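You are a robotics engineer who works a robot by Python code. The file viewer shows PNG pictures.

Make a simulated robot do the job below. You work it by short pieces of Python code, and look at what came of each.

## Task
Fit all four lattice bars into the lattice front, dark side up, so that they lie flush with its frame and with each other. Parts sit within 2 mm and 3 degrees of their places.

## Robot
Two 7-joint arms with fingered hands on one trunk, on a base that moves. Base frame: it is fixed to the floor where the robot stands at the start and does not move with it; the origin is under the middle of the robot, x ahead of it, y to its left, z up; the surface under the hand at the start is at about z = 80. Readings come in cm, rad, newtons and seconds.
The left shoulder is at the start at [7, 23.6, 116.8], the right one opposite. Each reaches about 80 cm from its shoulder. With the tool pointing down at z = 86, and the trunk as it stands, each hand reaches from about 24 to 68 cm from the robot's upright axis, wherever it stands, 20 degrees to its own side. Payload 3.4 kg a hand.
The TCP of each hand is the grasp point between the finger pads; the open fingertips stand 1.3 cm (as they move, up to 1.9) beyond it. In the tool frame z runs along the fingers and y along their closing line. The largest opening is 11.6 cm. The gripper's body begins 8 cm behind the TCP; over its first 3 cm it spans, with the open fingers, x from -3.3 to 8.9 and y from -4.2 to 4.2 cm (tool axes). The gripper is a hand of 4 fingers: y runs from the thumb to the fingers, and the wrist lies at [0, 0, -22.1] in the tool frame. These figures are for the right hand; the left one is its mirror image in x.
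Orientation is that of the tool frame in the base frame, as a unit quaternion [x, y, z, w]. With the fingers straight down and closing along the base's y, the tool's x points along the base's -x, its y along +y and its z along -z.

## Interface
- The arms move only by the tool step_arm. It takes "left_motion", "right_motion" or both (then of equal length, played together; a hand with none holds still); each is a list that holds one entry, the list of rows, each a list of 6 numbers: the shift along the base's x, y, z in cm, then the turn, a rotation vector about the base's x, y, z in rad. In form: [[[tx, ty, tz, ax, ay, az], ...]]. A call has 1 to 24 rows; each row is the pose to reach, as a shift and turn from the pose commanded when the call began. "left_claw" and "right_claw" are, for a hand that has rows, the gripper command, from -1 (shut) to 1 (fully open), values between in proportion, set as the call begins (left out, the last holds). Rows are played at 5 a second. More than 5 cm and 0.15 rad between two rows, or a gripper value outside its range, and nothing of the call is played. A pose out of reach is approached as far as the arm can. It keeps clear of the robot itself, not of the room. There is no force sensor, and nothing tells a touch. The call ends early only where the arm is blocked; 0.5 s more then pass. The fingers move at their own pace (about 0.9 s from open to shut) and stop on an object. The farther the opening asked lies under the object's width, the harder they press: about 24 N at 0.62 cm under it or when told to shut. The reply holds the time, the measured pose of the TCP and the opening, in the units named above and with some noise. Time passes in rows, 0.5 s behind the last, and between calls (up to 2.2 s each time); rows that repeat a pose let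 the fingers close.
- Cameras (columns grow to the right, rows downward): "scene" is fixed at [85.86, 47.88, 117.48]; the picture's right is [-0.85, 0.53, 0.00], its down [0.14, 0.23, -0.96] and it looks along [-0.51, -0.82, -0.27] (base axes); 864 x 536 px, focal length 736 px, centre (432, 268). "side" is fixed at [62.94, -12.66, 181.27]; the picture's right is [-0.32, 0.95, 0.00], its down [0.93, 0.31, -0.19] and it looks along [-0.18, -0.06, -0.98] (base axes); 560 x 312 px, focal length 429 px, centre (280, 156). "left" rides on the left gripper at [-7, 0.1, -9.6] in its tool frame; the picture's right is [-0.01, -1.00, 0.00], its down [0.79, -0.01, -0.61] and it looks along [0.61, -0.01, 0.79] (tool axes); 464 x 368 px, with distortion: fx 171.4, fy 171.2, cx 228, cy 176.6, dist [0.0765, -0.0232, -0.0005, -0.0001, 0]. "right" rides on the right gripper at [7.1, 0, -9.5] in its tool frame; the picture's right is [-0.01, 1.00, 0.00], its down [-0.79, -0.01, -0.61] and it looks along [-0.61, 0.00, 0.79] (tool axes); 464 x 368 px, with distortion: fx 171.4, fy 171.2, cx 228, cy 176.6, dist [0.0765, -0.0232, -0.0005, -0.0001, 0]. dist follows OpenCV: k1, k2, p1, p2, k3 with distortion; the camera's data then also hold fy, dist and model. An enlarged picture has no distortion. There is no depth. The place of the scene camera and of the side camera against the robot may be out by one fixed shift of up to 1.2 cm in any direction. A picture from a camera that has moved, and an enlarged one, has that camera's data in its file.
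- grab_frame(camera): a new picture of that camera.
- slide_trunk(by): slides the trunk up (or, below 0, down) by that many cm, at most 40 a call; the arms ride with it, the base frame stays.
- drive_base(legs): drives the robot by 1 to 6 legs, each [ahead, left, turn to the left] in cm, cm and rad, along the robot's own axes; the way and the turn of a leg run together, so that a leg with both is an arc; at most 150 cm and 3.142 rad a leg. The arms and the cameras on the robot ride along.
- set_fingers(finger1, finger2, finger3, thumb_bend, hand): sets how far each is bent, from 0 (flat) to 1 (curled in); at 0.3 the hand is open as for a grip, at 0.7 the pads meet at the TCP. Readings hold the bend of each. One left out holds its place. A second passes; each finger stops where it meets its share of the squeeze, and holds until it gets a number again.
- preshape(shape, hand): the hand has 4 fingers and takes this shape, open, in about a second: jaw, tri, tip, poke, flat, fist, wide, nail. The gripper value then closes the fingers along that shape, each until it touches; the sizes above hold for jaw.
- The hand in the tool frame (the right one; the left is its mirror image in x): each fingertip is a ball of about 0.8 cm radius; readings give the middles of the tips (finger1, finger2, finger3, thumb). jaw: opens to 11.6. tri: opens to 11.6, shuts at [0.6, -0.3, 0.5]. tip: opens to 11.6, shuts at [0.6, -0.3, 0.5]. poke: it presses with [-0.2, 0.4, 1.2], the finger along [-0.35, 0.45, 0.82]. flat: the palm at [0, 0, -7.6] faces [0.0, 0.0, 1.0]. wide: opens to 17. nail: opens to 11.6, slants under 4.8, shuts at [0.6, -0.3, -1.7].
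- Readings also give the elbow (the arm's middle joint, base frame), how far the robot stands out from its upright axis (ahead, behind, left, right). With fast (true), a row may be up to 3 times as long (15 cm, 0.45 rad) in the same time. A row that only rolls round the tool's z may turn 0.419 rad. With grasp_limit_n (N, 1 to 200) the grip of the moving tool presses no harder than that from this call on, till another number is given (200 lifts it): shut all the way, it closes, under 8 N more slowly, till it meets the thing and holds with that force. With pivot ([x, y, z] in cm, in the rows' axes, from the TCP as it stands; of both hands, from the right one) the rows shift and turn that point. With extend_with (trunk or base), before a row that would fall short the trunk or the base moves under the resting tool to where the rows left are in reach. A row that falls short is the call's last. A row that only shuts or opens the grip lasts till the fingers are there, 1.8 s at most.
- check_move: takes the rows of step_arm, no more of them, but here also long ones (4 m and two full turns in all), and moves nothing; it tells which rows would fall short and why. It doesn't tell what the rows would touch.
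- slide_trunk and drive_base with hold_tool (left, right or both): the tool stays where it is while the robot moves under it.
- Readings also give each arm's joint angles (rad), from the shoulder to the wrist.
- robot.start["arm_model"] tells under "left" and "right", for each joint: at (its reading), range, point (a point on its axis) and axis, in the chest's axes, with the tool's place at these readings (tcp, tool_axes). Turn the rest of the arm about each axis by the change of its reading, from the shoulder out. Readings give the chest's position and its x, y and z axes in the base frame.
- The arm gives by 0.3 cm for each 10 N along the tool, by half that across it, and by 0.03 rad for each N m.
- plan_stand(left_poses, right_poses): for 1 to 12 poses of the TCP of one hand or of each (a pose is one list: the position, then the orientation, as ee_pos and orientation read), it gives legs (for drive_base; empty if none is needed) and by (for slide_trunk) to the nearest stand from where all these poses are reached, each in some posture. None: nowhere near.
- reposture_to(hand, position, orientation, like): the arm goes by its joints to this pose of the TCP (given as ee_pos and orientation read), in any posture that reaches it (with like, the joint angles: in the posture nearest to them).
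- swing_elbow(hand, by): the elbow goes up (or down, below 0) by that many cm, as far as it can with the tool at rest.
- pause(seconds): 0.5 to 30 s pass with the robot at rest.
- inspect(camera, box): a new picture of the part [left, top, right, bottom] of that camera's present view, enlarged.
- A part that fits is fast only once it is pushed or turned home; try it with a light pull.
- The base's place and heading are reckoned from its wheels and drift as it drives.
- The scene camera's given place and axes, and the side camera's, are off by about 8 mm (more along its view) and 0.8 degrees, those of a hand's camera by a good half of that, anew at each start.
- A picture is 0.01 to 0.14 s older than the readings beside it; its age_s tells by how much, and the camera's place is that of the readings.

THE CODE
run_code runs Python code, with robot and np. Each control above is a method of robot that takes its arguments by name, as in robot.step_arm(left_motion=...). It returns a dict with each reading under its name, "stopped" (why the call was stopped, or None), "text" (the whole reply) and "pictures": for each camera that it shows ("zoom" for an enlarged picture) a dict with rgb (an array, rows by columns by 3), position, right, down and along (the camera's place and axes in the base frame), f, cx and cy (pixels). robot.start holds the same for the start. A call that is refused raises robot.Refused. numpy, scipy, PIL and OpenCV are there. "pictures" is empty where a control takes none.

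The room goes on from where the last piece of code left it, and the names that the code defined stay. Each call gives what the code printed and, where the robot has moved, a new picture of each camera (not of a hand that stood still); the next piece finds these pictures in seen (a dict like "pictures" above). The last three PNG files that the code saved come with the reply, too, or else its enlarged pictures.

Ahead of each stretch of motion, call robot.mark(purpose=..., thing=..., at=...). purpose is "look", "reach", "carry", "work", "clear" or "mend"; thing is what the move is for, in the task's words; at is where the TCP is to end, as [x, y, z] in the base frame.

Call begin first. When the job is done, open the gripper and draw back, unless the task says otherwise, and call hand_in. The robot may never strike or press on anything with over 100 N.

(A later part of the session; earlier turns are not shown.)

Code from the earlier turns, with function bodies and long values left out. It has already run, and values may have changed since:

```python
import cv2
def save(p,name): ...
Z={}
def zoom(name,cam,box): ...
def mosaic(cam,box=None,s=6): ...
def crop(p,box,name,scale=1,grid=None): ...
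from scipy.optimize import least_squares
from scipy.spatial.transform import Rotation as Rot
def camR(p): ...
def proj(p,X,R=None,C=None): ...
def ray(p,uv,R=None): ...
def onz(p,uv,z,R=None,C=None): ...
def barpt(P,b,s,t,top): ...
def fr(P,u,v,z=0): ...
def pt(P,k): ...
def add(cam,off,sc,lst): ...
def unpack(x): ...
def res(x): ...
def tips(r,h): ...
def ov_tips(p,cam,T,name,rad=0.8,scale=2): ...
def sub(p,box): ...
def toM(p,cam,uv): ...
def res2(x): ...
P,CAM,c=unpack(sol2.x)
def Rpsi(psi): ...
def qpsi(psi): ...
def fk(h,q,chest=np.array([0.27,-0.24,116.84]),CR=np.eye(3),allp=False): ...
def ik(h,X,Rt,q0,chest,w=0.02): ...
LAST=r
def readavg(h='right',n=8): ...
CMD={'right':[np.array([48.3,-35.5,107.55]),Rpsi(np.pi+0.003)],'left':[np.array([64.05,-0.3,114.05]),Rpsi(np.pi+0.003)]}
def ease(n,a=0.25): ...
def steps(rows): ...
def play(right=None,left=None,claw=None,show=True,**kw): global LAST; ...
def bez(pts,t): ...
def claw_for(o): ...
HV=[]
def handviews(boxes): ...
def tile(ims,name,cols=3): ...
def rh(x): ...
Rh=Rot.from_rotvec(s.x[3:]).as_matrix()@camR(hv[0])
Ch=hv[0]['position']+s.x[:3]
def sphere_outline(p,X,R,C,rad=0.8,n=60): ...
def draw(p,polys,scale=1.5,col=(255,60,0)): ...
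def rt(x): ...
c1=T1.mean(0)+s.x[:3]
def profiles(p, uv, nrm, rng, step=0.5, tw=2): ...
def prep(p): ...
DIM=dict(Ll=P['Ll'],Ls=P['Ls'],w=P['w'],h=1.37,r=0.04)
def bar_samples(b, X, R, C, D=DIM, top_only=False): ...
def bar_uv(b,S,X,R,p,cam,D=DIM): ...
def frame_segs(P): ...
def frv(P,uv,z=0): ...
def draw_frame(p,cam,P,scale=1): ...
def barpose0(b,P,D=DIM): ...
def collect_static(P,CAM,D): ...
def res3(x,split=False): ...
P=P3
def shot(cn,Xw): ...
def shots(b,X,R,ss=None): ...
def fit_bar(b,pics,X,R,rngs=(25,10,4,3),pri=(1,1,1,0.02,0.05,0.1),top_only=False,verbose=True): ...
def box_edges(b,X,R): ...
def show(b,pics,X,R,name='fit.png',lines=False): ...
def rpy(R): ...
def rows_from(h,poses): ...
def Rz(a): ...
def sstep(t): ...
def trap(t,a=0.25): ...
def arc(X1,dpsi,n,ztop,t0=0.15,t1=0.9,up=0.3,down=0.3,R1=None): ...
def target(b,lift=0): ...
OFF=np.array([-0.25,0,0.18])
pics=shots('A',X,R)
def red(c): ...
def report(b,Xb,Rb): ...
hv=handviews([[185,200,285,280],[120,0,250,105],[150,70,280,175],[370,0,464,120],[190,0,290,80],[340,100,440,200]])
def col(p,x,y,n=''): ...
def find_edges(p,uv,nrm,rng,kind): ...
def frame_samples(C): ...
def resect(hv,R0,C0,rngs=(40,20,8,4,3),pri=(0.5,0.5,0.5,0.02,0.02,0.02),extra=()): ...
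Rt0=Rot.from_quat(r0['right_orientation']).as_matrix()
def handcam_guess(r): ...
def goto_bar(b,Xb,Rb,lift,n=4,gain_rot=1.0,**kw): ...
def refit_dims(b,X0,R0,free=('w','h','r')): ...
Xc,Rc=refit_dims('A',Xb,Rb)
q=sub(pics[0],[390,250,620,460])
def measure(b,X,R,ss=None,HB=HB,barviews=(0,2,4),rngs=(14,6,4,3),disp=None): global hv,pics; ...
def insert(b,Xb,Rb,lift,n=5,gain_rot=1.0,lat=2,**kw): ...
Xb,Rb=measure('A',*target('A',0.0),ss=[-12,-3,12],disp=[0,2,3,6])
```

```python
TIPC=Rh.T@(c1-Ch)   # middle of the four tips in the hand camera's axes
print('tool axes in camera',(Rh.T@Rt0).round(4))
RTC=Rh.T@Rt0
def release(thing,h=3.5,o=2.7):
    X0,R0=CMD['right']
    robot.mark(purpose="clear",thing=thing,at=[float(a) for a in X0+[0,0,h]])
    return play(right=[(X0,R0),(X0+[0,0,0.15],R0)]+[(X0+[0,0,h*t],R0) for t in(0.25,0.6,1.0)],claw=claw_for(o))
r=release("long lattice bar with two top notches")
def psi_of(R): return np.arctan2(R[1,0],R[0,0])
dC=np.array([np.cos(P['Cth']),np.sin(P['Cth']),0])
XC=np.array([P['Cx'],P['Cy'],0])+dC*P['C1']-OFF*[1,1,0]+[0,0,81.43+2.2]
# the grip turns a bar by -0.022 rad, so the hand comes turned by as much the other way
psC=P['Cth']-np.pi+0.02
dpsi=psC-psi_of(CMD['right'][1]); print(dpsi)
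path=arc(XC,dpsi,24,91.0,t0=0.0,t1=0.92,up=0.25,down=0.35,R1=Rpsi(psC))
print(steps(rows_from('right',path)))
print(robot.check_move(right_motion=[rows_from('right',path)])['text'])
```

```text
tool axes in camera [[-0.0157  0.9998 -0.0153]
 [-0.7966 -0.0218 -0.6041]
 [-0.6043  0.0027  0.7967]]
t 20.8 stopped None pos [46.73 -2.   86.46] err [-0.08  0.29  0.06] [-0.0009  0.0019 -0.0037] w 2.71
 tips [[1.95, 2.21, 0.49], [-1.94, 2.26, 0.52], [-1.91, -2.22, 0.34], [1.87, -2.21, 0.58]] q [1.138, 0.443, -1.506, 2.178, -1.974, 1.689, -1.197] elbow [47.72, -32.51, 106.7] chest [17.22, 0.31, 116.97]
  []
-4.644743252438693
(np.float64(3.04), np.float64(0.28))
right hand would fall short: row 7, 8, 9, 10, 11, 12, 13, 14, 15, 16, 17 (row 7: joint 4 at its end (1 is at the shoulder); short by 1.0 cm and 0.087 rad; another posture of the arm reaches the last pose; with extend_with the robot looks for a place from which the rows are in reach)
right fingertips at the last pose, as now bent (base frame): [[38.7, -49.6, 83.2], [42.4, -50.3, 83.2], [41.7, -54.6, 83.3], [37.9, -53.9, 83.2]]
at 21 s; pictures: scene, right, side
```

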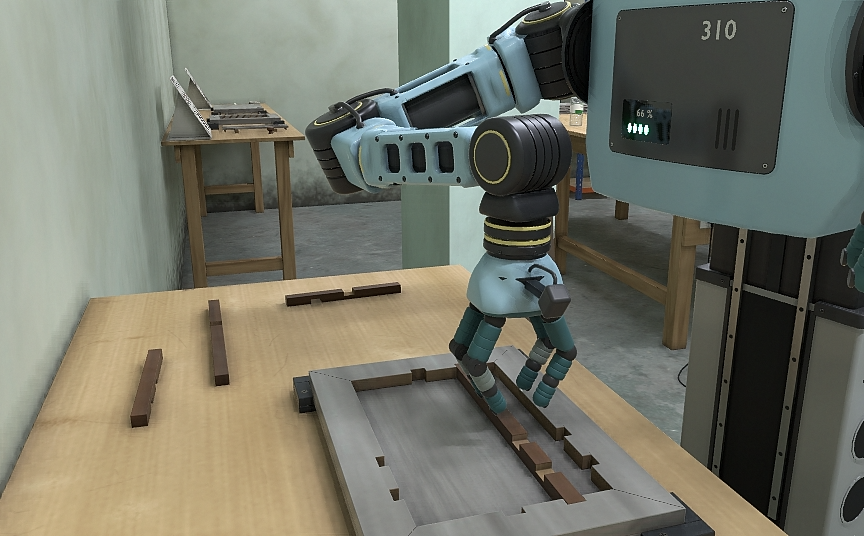

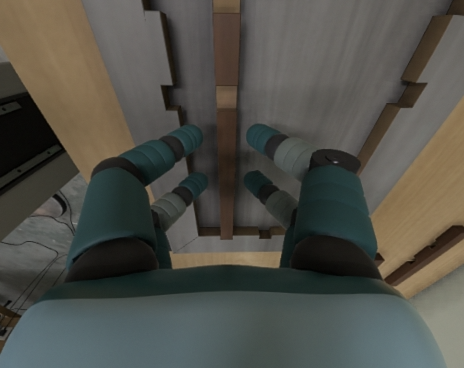

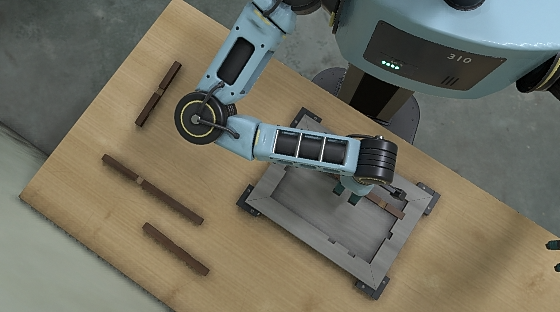

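```python
def arc(X1,dpsi,n,ztop,t0=0.15,t1=0.9,up=0.3,down=0.3,R1=None,via=None):
    X0,R0=CMD['right']; out=[]
    extra=np.zeros(3) if R1 is None else Rot.from_matrix(R1@(Rz(dpsi)@R0).T).as_rotvec()
    mid=(X0+X1)/2 if via is None else np.array([*via,0.])
    for t in np.arange(1,n+1)/n:
        s=float(trap((t-t0)/(t1-t0)))
        X=bez([X0,mid,X1],s)
        X[2]=X0[2]+(ztop-X0[2])*sstep(t/up)+(X1[2]-ztop)*sstep((t-1+down)/down)
        out.append((X,Rot.from_rotvec(extra*s).as_matrix()@Rz(dpsi*s)@R0))
    return out
path=arc(XC,dpsi,24,89.0,t0=0.0,t1=0.92,up=0.25,down=0.35,R1=Rpsi(psC),via=(66,-30))
print(steps(rows_from('right',path)))
txt=robot.check_move(right_motion=[rows_from('right',path)])['text']; print(txt)
if txt.startswith('every row'):
    robot.mark(purpose="reach",thing="short lattice bar with one top and one under notch",at=[float(XC[0]),float(XC[1]),81.43])
    r=play(right=path,fast=True)
    hv=handviews([[180,0,280,80],[170,70,290,166],[180,170,280,250]]); HV.append((LAST,hv)); tile([cv2.resize(p['rgb'],None,fx=1.3,fy=1.3,interpolation=cv2.INTER_CUBIC) for p in hv],'hv.png')
    zoom('g1','scene',[270,235,414,324])
```

```text
(np.float64(3.5), np.float64(0.28))
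every row is in reach
right fingertips at the last pose, as now bent (base frame): [[38.7, -49.6, 83.2], [42.4, -50.3, 83.2], [41.7, -54.6, 83.3], [37.9, -53.9, 83.2]]
t 26.3 stopped None pos [ 40.24 -52.28  83.66] err [ 0.01 -0.11  0.03] [ 0.006  -0.0005  0.0058] w 2.71
 tips [[1.95, 2.21, 0.49], [-1.94, 2.26, 0.52], [-1.91, -2.22, 0.34], [1.87, -2.21, 0.58]] q [0.86, 2.084, -1.508, 2.059, -1.515, 0.916, 1.712] elbow [15.99, -48.57, 124.02] chest [17.06, 0.09, 116.9]
  []
g1 {'f': 4417.9, 'cx': 972.0, 'cy': 199.0, 'rgb': (536, 864, 3)}
at 26 s; pictures: scene, right, side, hv.png, g1.png
```

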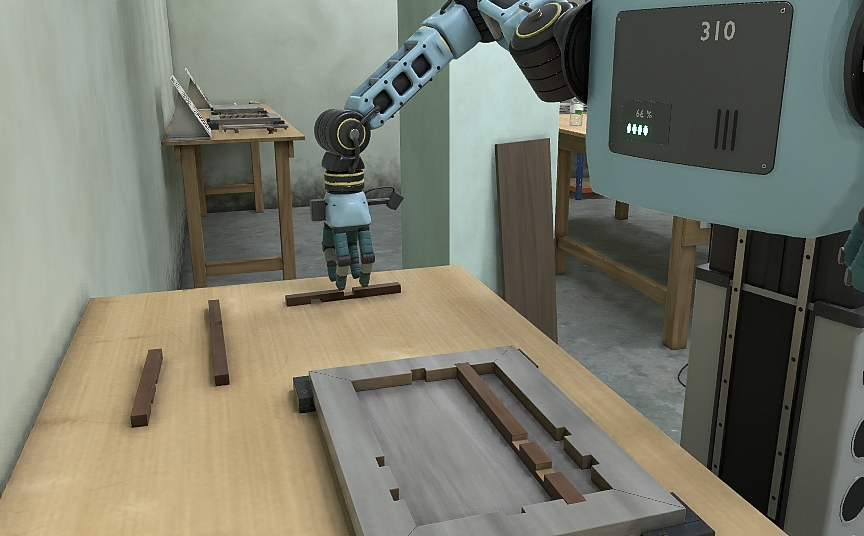

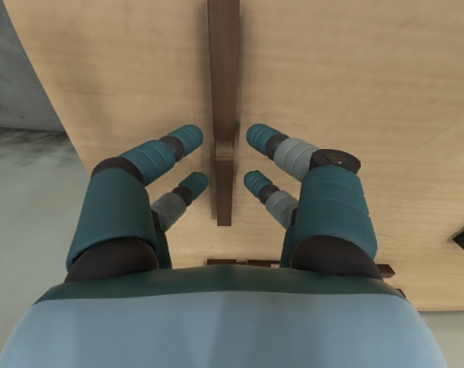

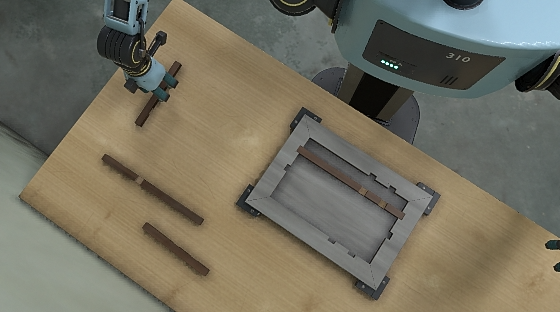

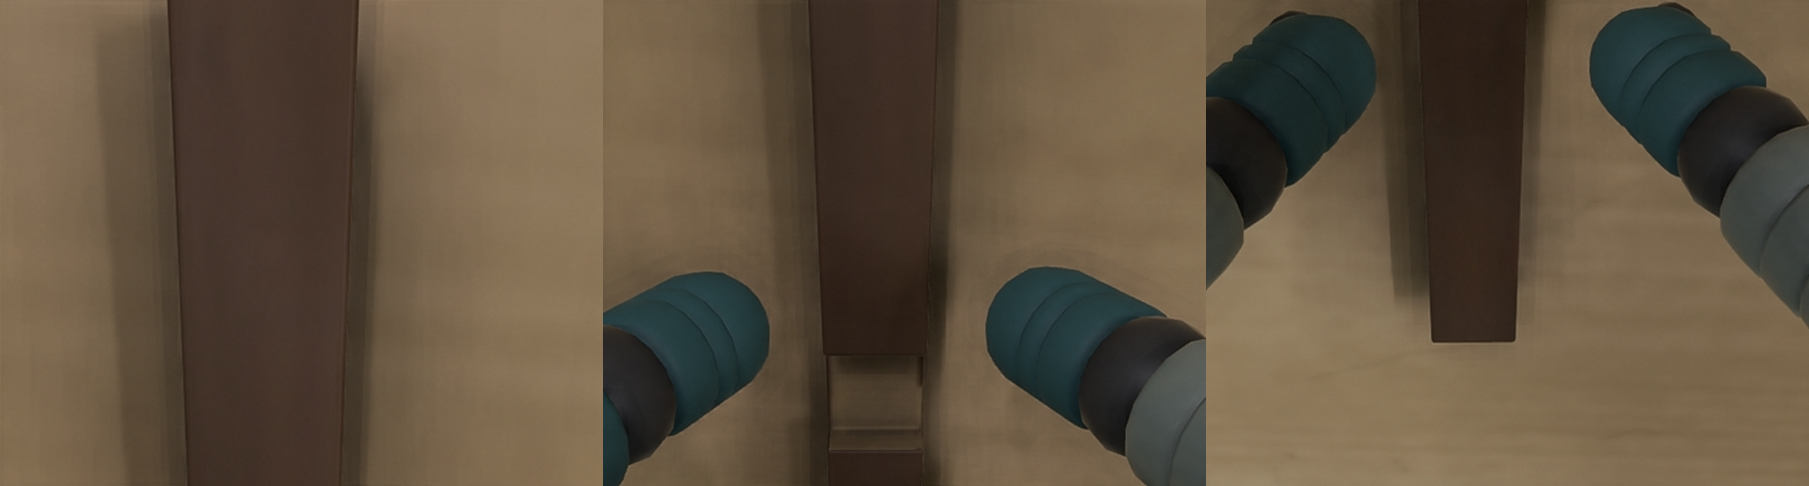

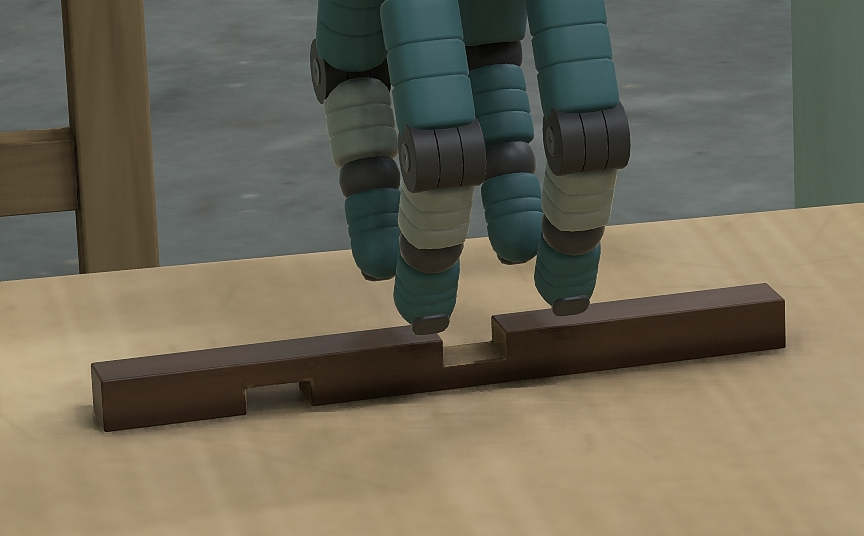

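```python
def pregrasp(b,hv,s_at):
    cam=handcam_guess(LAST)
    for p in hv: p['cn']='hand'; p['cam']=cam
    X,R=barpose0(b,P)
    Xb,Rb=fit_bar(b,hv,X,R,rngs=(40,20,8,4),pri=(1,1,1,0.004,0.006,0.05))
    tc=cam[1]+cam[0]@TIPC; d=Rb.T@(tc-Xb); tx=cam[0]@RTC[:,0]
    yaw=(np.arctan2(tx[1],tx[0])-psi_of(Rb)+np.pi/2)%np.pi-np.pi/2
    print('tips along %.2f across %.2f above table %.2f; hand yaw - bar yaw %.4f'%(d[0],d[1],d[2]+DIM['h']/2,yaw))
    show(b,hv,Xb,Rb,lines=False)
    return Rb@(np.array([s_at,0,0.98-DIM['h']/2])-d),yaw
dG,yaw=pregrasp('C',hv,P['C1']); print(dG)
T1=tips(LAST,'right')+OFF; ov_tips(Z['g1'],'scene',T1,'o1.png',scale=1.5)
X,R=target('A'); pa=shots('A',X,R)
Xa,Ra=fit_bar('A',pa,X,R,rngs=(6,4,3),top_only=True,pri=(1,1,1,0.008,0.05,0.1)); report('A',Xa,Ra); show('A',pa,Xa,Ra,name='fa.png')
```

```text
n [3, 14, 65] med res px 0.10 sd [0.0443 0.003  0.0287 0.0039 0.0044 0.0004] moved [0.248 0.007 0.108 0.    0.001 0.001]
tips along -0.78 across 0.07 above table 3.13; hand yaw - bar yaw 0.0267
[ 0.17183554 -0.10398963 -2.15032548]
o1.png [559.3 270.1] 31.1
o1.png [412.7 290.1] 31.5
o1.png [368.3 236.7] 30.5
o1.png [507.5 228.8] 30.1
n [23, 50, 24, 17] med res px 0.14 sd [0.0118 0.0064 0.0082 0.0066 0.0007 0.0006] moved [ 0.029 -0.003  0.015  0.004 -0.002  0.003]
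centre off (s,t,z) cm [ 0.029 -0.003  0.015] roll,pitch,yaw [ 0.0036 -0.0018  0.0032]
  end -1 [ 0.029 -0.049 -0.011]
  end 1 [0.029 0.042 0.04 ]
at 26 s; pictures: fit.png, o1.png, fa.png
```

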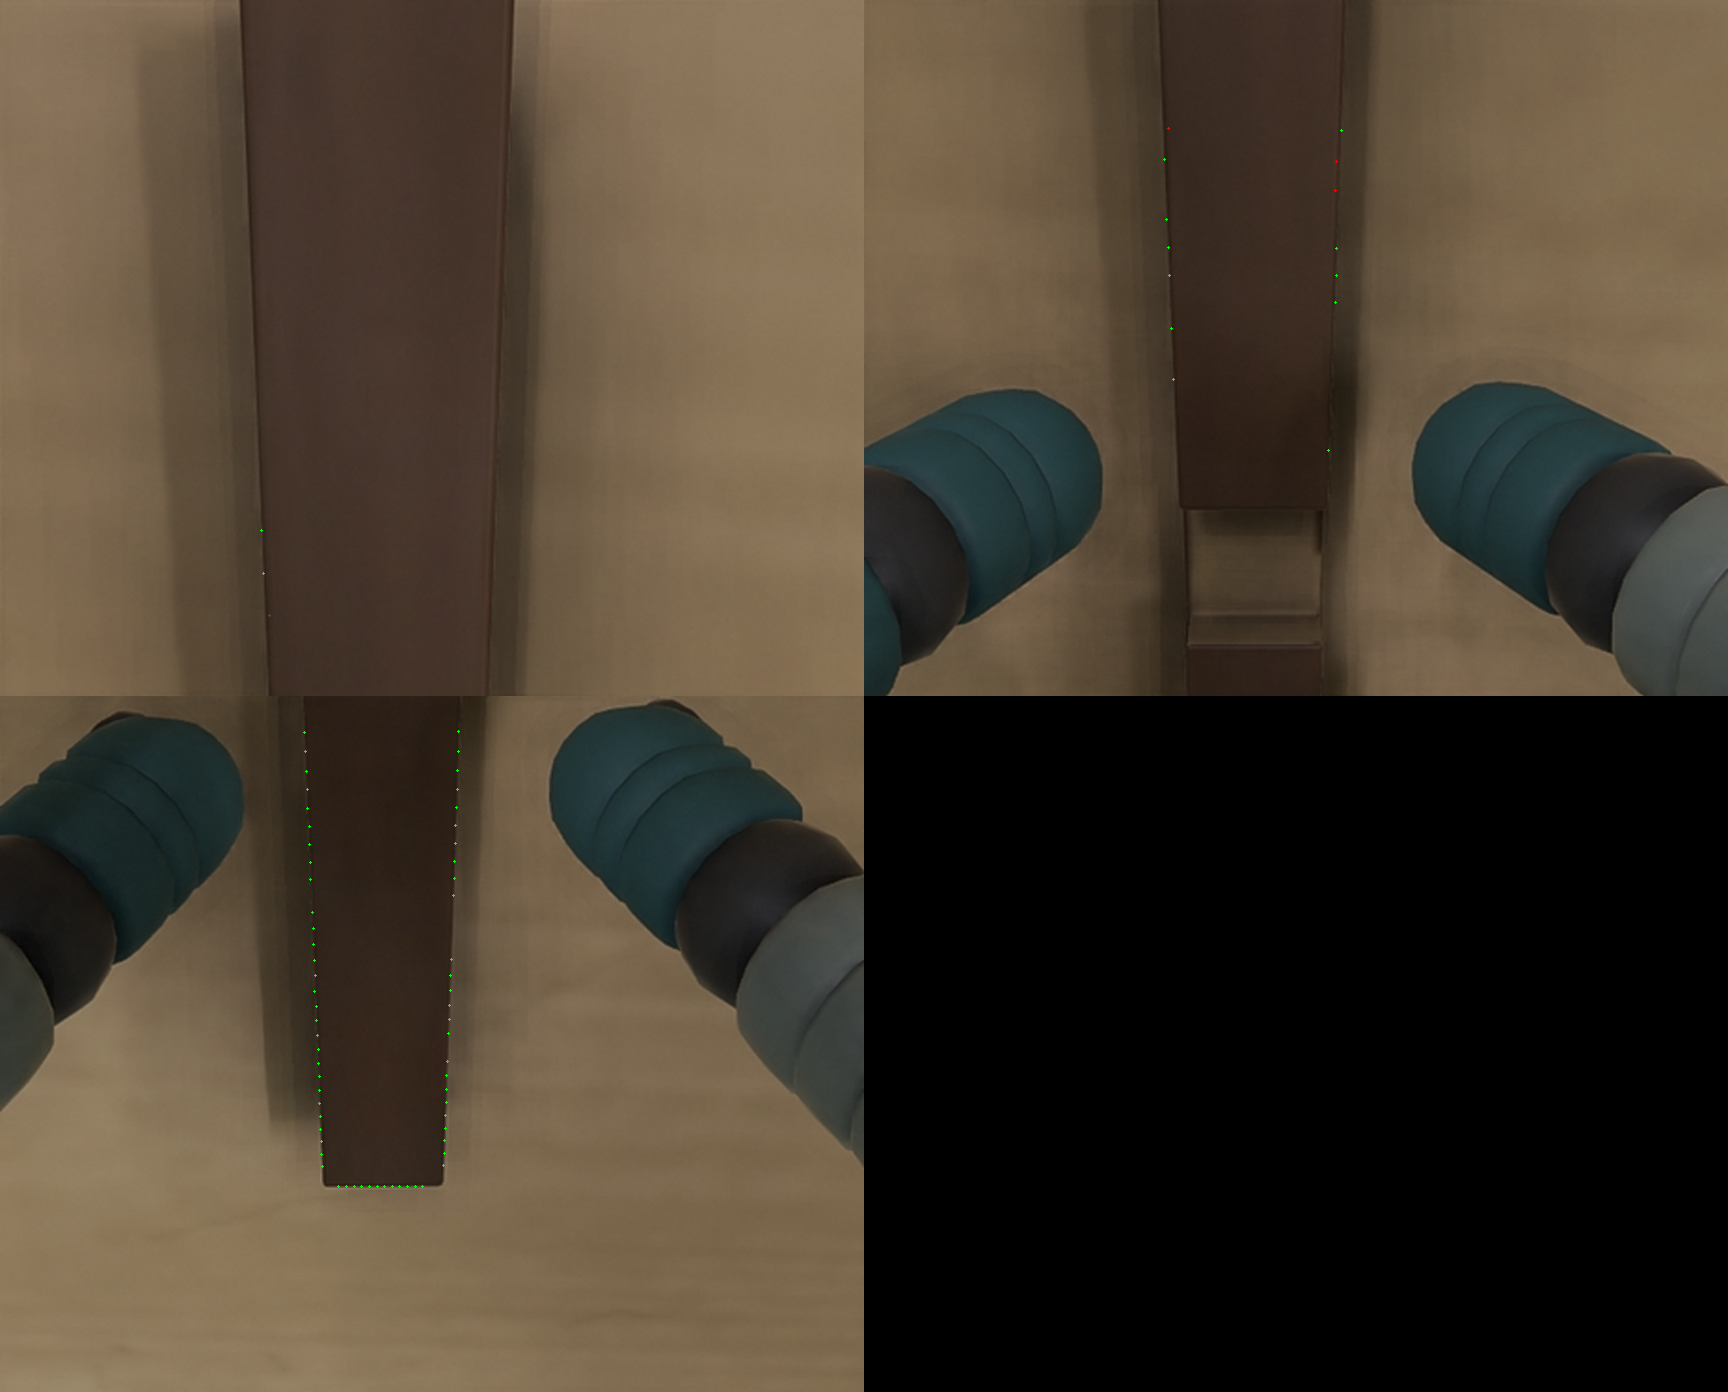

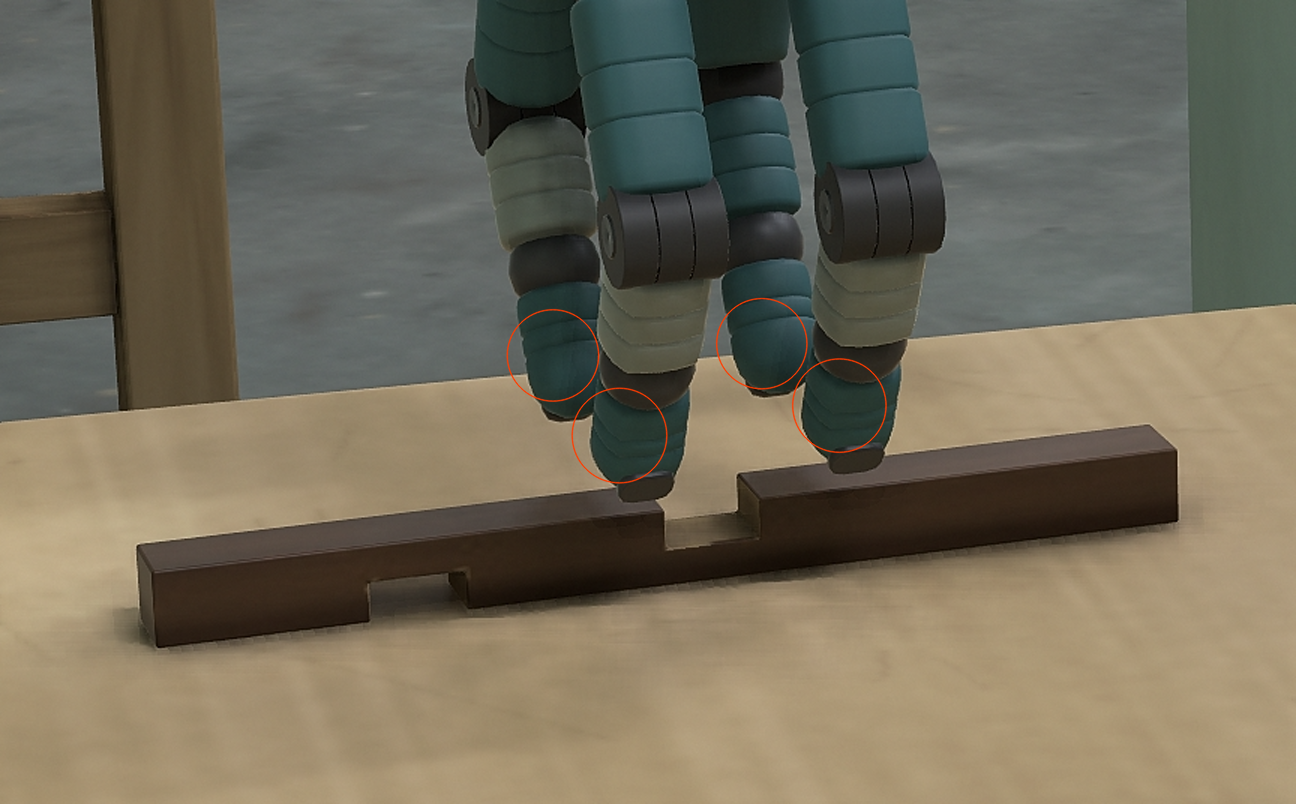

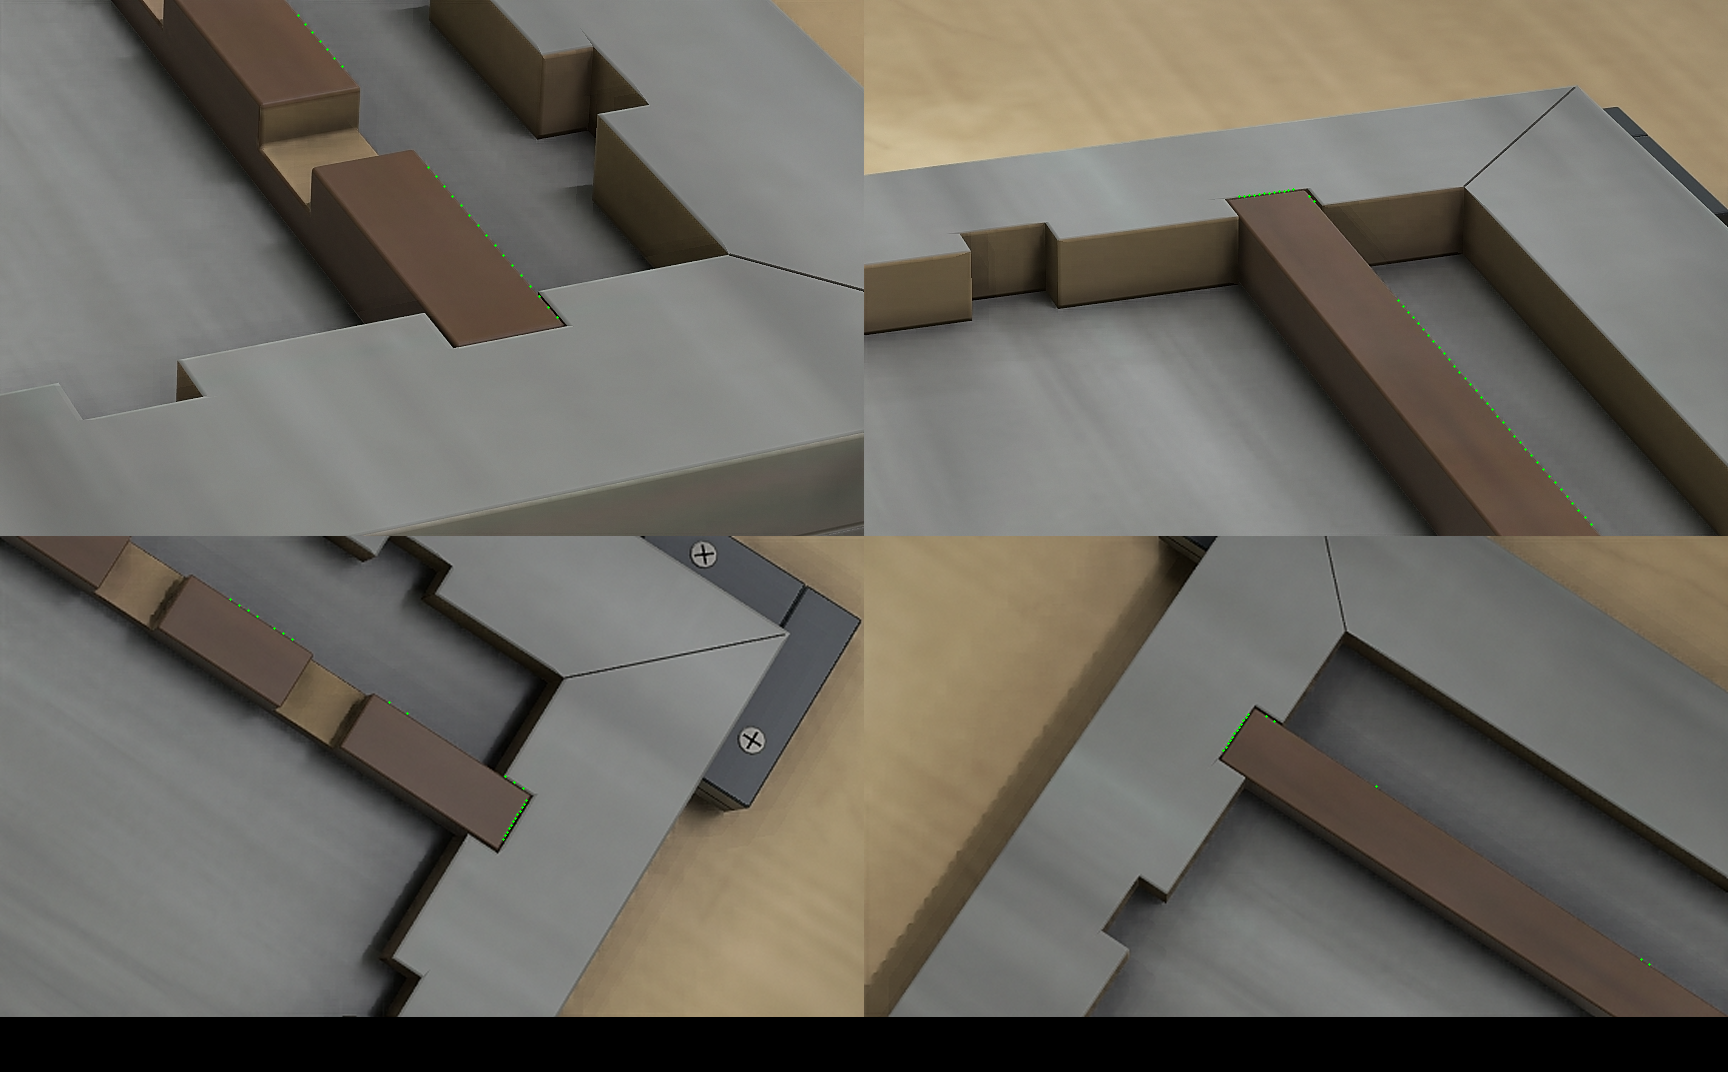

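```python
def grasp(dG,dyaw=0):
    X0,R0=CMD['right']; Xg=X0+dG
    play(right=[(bez([X0,[Xg[0],Xg[1],X0[2]-0.8],Xg],t),Rz(dyaw*t)@R0) for t in ease(4,0.35)])
    return play(right=[tuple(CMD['right'])],claw=-1)
r=grasp(dG+[0,0,0.02],-0.005)
hv=handviews([[180,0,280,80],[170,70,290,166],[180,190,280,270]]); HV.append((LAST,hv))
X,R=barpose0('C',P); pics=shots('C',X,R,[-5,5])
Xb,Rb=fit_bar('C',pics,X,R,rngs=(20,8,4,3),pri=(1,1,1,0.008,0.05,0.1)); print(Xb,rpy(Rb)); show('C',pics+hv[1:],Xb,Rb)
```

```text
t 27.5 stopped None pos [ 40.38 -52.23  81.52] err [-0.02  0.04  0.02] [0.0063 0.0034 0.0028] w 2.71
 tips [[1.95, 2.21, 0.49], [-1.94, 2.26, 0.52], [-1.91, -2.22, 0.34], [1.87, -2.21, 0.58]] q [0.838, 2.028, -1.539, 2.018, -1.541, 0.869, 1.737] elbow [17.32, -49.37, 123.46] chest [17.06, 0.09, 116.9]
  []
t 28.8 stopped None pos [ 40.37 -52.22  81.5 ] err [-0.03  0.05  0.  ] [0.0063 0.0034 0.0008] w 1.16
 tips [[1.92, 1.29, 0.49], [-1.89, 1.18, 0.52], [-1.94, -1.25, 0.43], [1.94, -1.18, 0.39]] q [0.838, 2.028, -1.539, 2.018, -1.543, 0.867, 1.737] elbow [17.32, -49.37, 123.46] chest [17.06, 0.09, 116.89]
  []
n [96, 80, 56, 59] med res px 0.11 sd [0.0032 0.004  0.002  0.0024 0.0003 0.0006] moved [-0.005 -0.014  0.068 -0.015  0.004 -0.018]
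[ 40.55214107 -52.29363049  80.8073197 ] [-0.01495403  0.0043511  -0.21212564]
Traceback (most recent call last):
  File "code37", line 9, in <module>
    Xb,Rb=fit_bar('C',pics,X,R,rngs=(20,8,4,3),pri=(1,1,1,0.008,0.05,0.1)); print(Xb,rpy(Rb)); show('C',pics+hv[1:],Xb,Rb)
                                                                                               ~~~~^^^^^^^^^^^^^^^^^^^^^^^
  File "code24", line 42, in show
    cam=p.get('cam',CAM.get(p['cn'])); sc=864/p['rgb'].shape[1]
                            ~^^^^^^
KeyError: 'cn'
at 29 s; pictures: scene, right, side, 221_zoom.png, 222_zoom.png, 223_zoom.png
```

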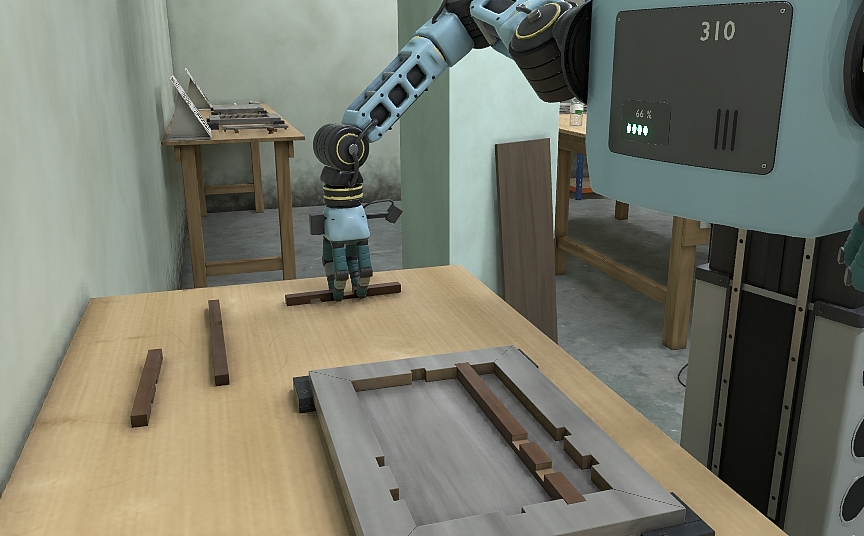

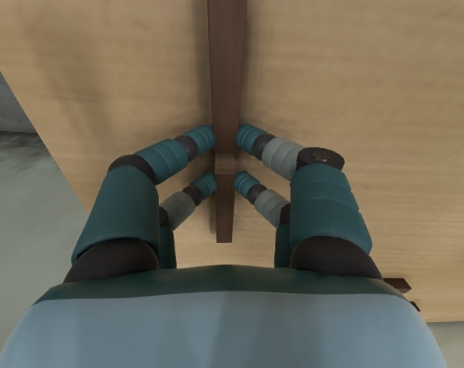

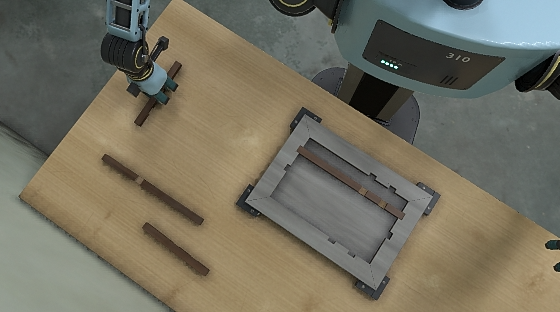

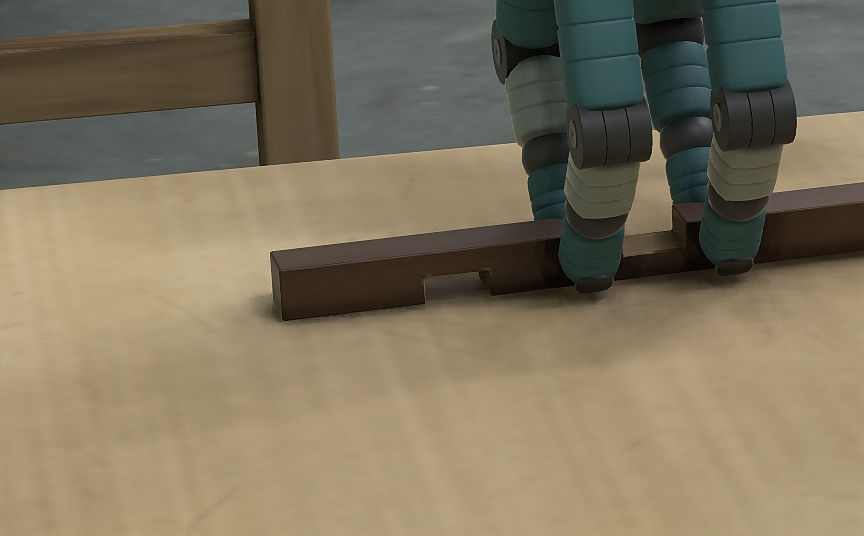

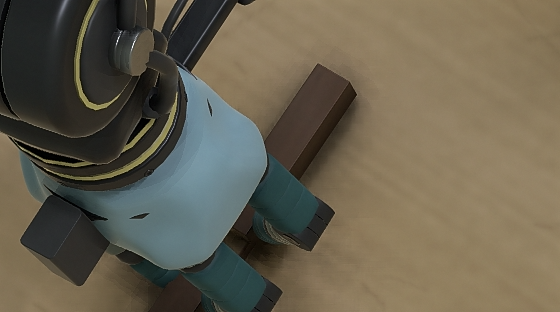

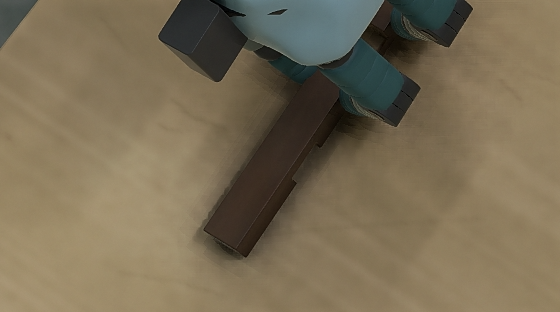

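```python
def carry(b,Xb,Rb,off_here,thing,via=None,n=24,lift=0.9,turn=None,ztop=88.5,fast=True,offF=np.array([-0.25,0,0.3]),t0=0.13):
    Xt,Rt=target(b,P['fd']+lift)
    dpsi=(psi_of(Rt)-psi_of(Rb))%(2*np.pi) if turn is None else turn
    rel=Xb-(CMD['right'][0]+off_here)
    X1=Xt-Rz(dpsi)@rel-offF
    path=arc(X1,dpsi,n,ztop,t0=t0,via=via)
    print(X1,dpsi,steps(rows_from('right',path)))
    txt=robot.check_move(right_motion=[rows_from('right',path)])['text']; print(txt)
    if not txt.startswith('every row'): return None
    robot.mark(purpose="carry",thing=thing,at=[float(X1[0]),float(X1[1]),float(X1[2]-lift-P['fd'])])
    return play(right=path,fast=fast)
r=carry('C',Xb,Rb,np.array([-0.45,0.05,0.1]),"short lattice bar with one top and one under notch",via=(62,-32))
```

```text
[54.27781453  4.77130388 85.23963401] 3.0898706521606654 (np.float64(4.83), np.float64(0.223))
every row is in reach
right fingertips at the last pose, as now bent (base frame): [[55.8, 3.1, 84.8], [52.1, 4.1, 84.8], [52.7, 6.5, 84.9], [56.4, 5.6, 84.9]]
t 34.1 stopped None pos [54.22  4.91 85.19] err [-0.06  0.14 -0.05] [-0.0062 -0.0013  0.0022] w 1.17
 tips [[1.92, 1.33, 0.41], [-1.89, 1.18, 0.52], [-1.94, -1.25, 0.43], [1.94, -1.18, 0.39]] q [1.162, 0.171, -1.464, 1.712, -1.969, 1.662, 0.164] elbow [49.31, -25.17, 106.24] chest [17.18, 0.21, 116.61]
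  []
at 34 s; pictures: scene, right, side
```

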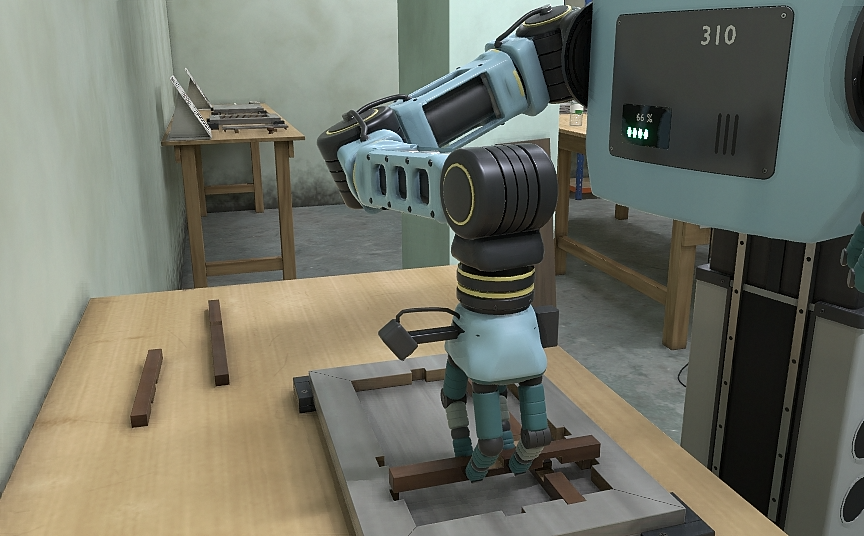

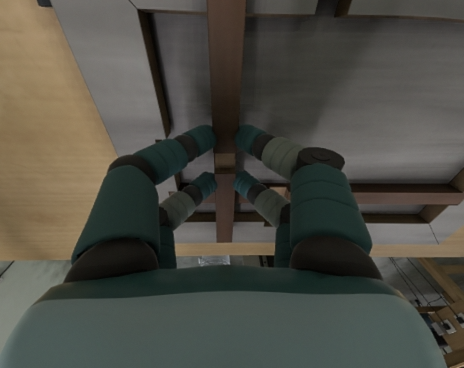

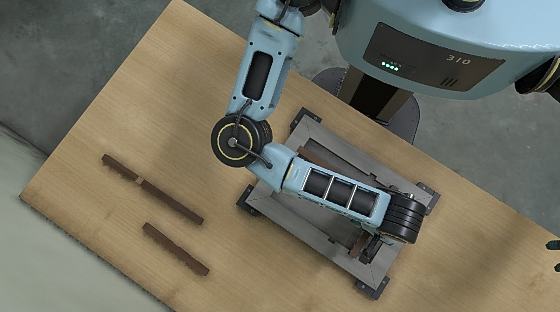

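```python
HBC=[[180,190,280,270],[110,0,250,112],[180,0,290,88],[280,0,400,96],[370,150,464,250],[130,90,290,215]]
def resect_show():
    ims=[]
    for p in hv:
        im=draw(p,draw_frame(p,p['cam'],P),1)
        for q,y,uv,n in resect.E:
            if q is p:
                for a in uv: cv2.circle(im,(int(a[0]),int(a[1])),1,(0,255,0),-1)
        ims.append(im)
    tile(ims,'hv.png')
Xb,Rb=measure('C',*target('C',P['fd']+0.9),ss=[-6,6],HB=HBC,barviews=(0,2),rngs=(40,25,10,4,3))
resect_show()
```

```text
resect n [35, 21, 13, 20, 44, 20] med 0.06 sd [0.0046 0.0036 0.0045 0.0002 0.0003 0.0002] moved [ 0.156  0.039  0.056  0.001 -0.002 -0.001]
n [59, 42, 31, 23, 17, 4] med res px 0.13 sd [0.0033 0.003  0.0021 0.0029 0.0003 0.0004] moved [-0.046 -0.105 -0.198 -0.008  0.004  0.003]
centre off (s,t,z) cm [-0.046 -0.105  2.099] roll,pitch,yaw [-0.0083  0.004   0.0031]
  end -1 [-0.046 -0.133  2.136]
  end 1 [-0.047 -0.078  2.063]
at 34 s; pictures: hv.png
```

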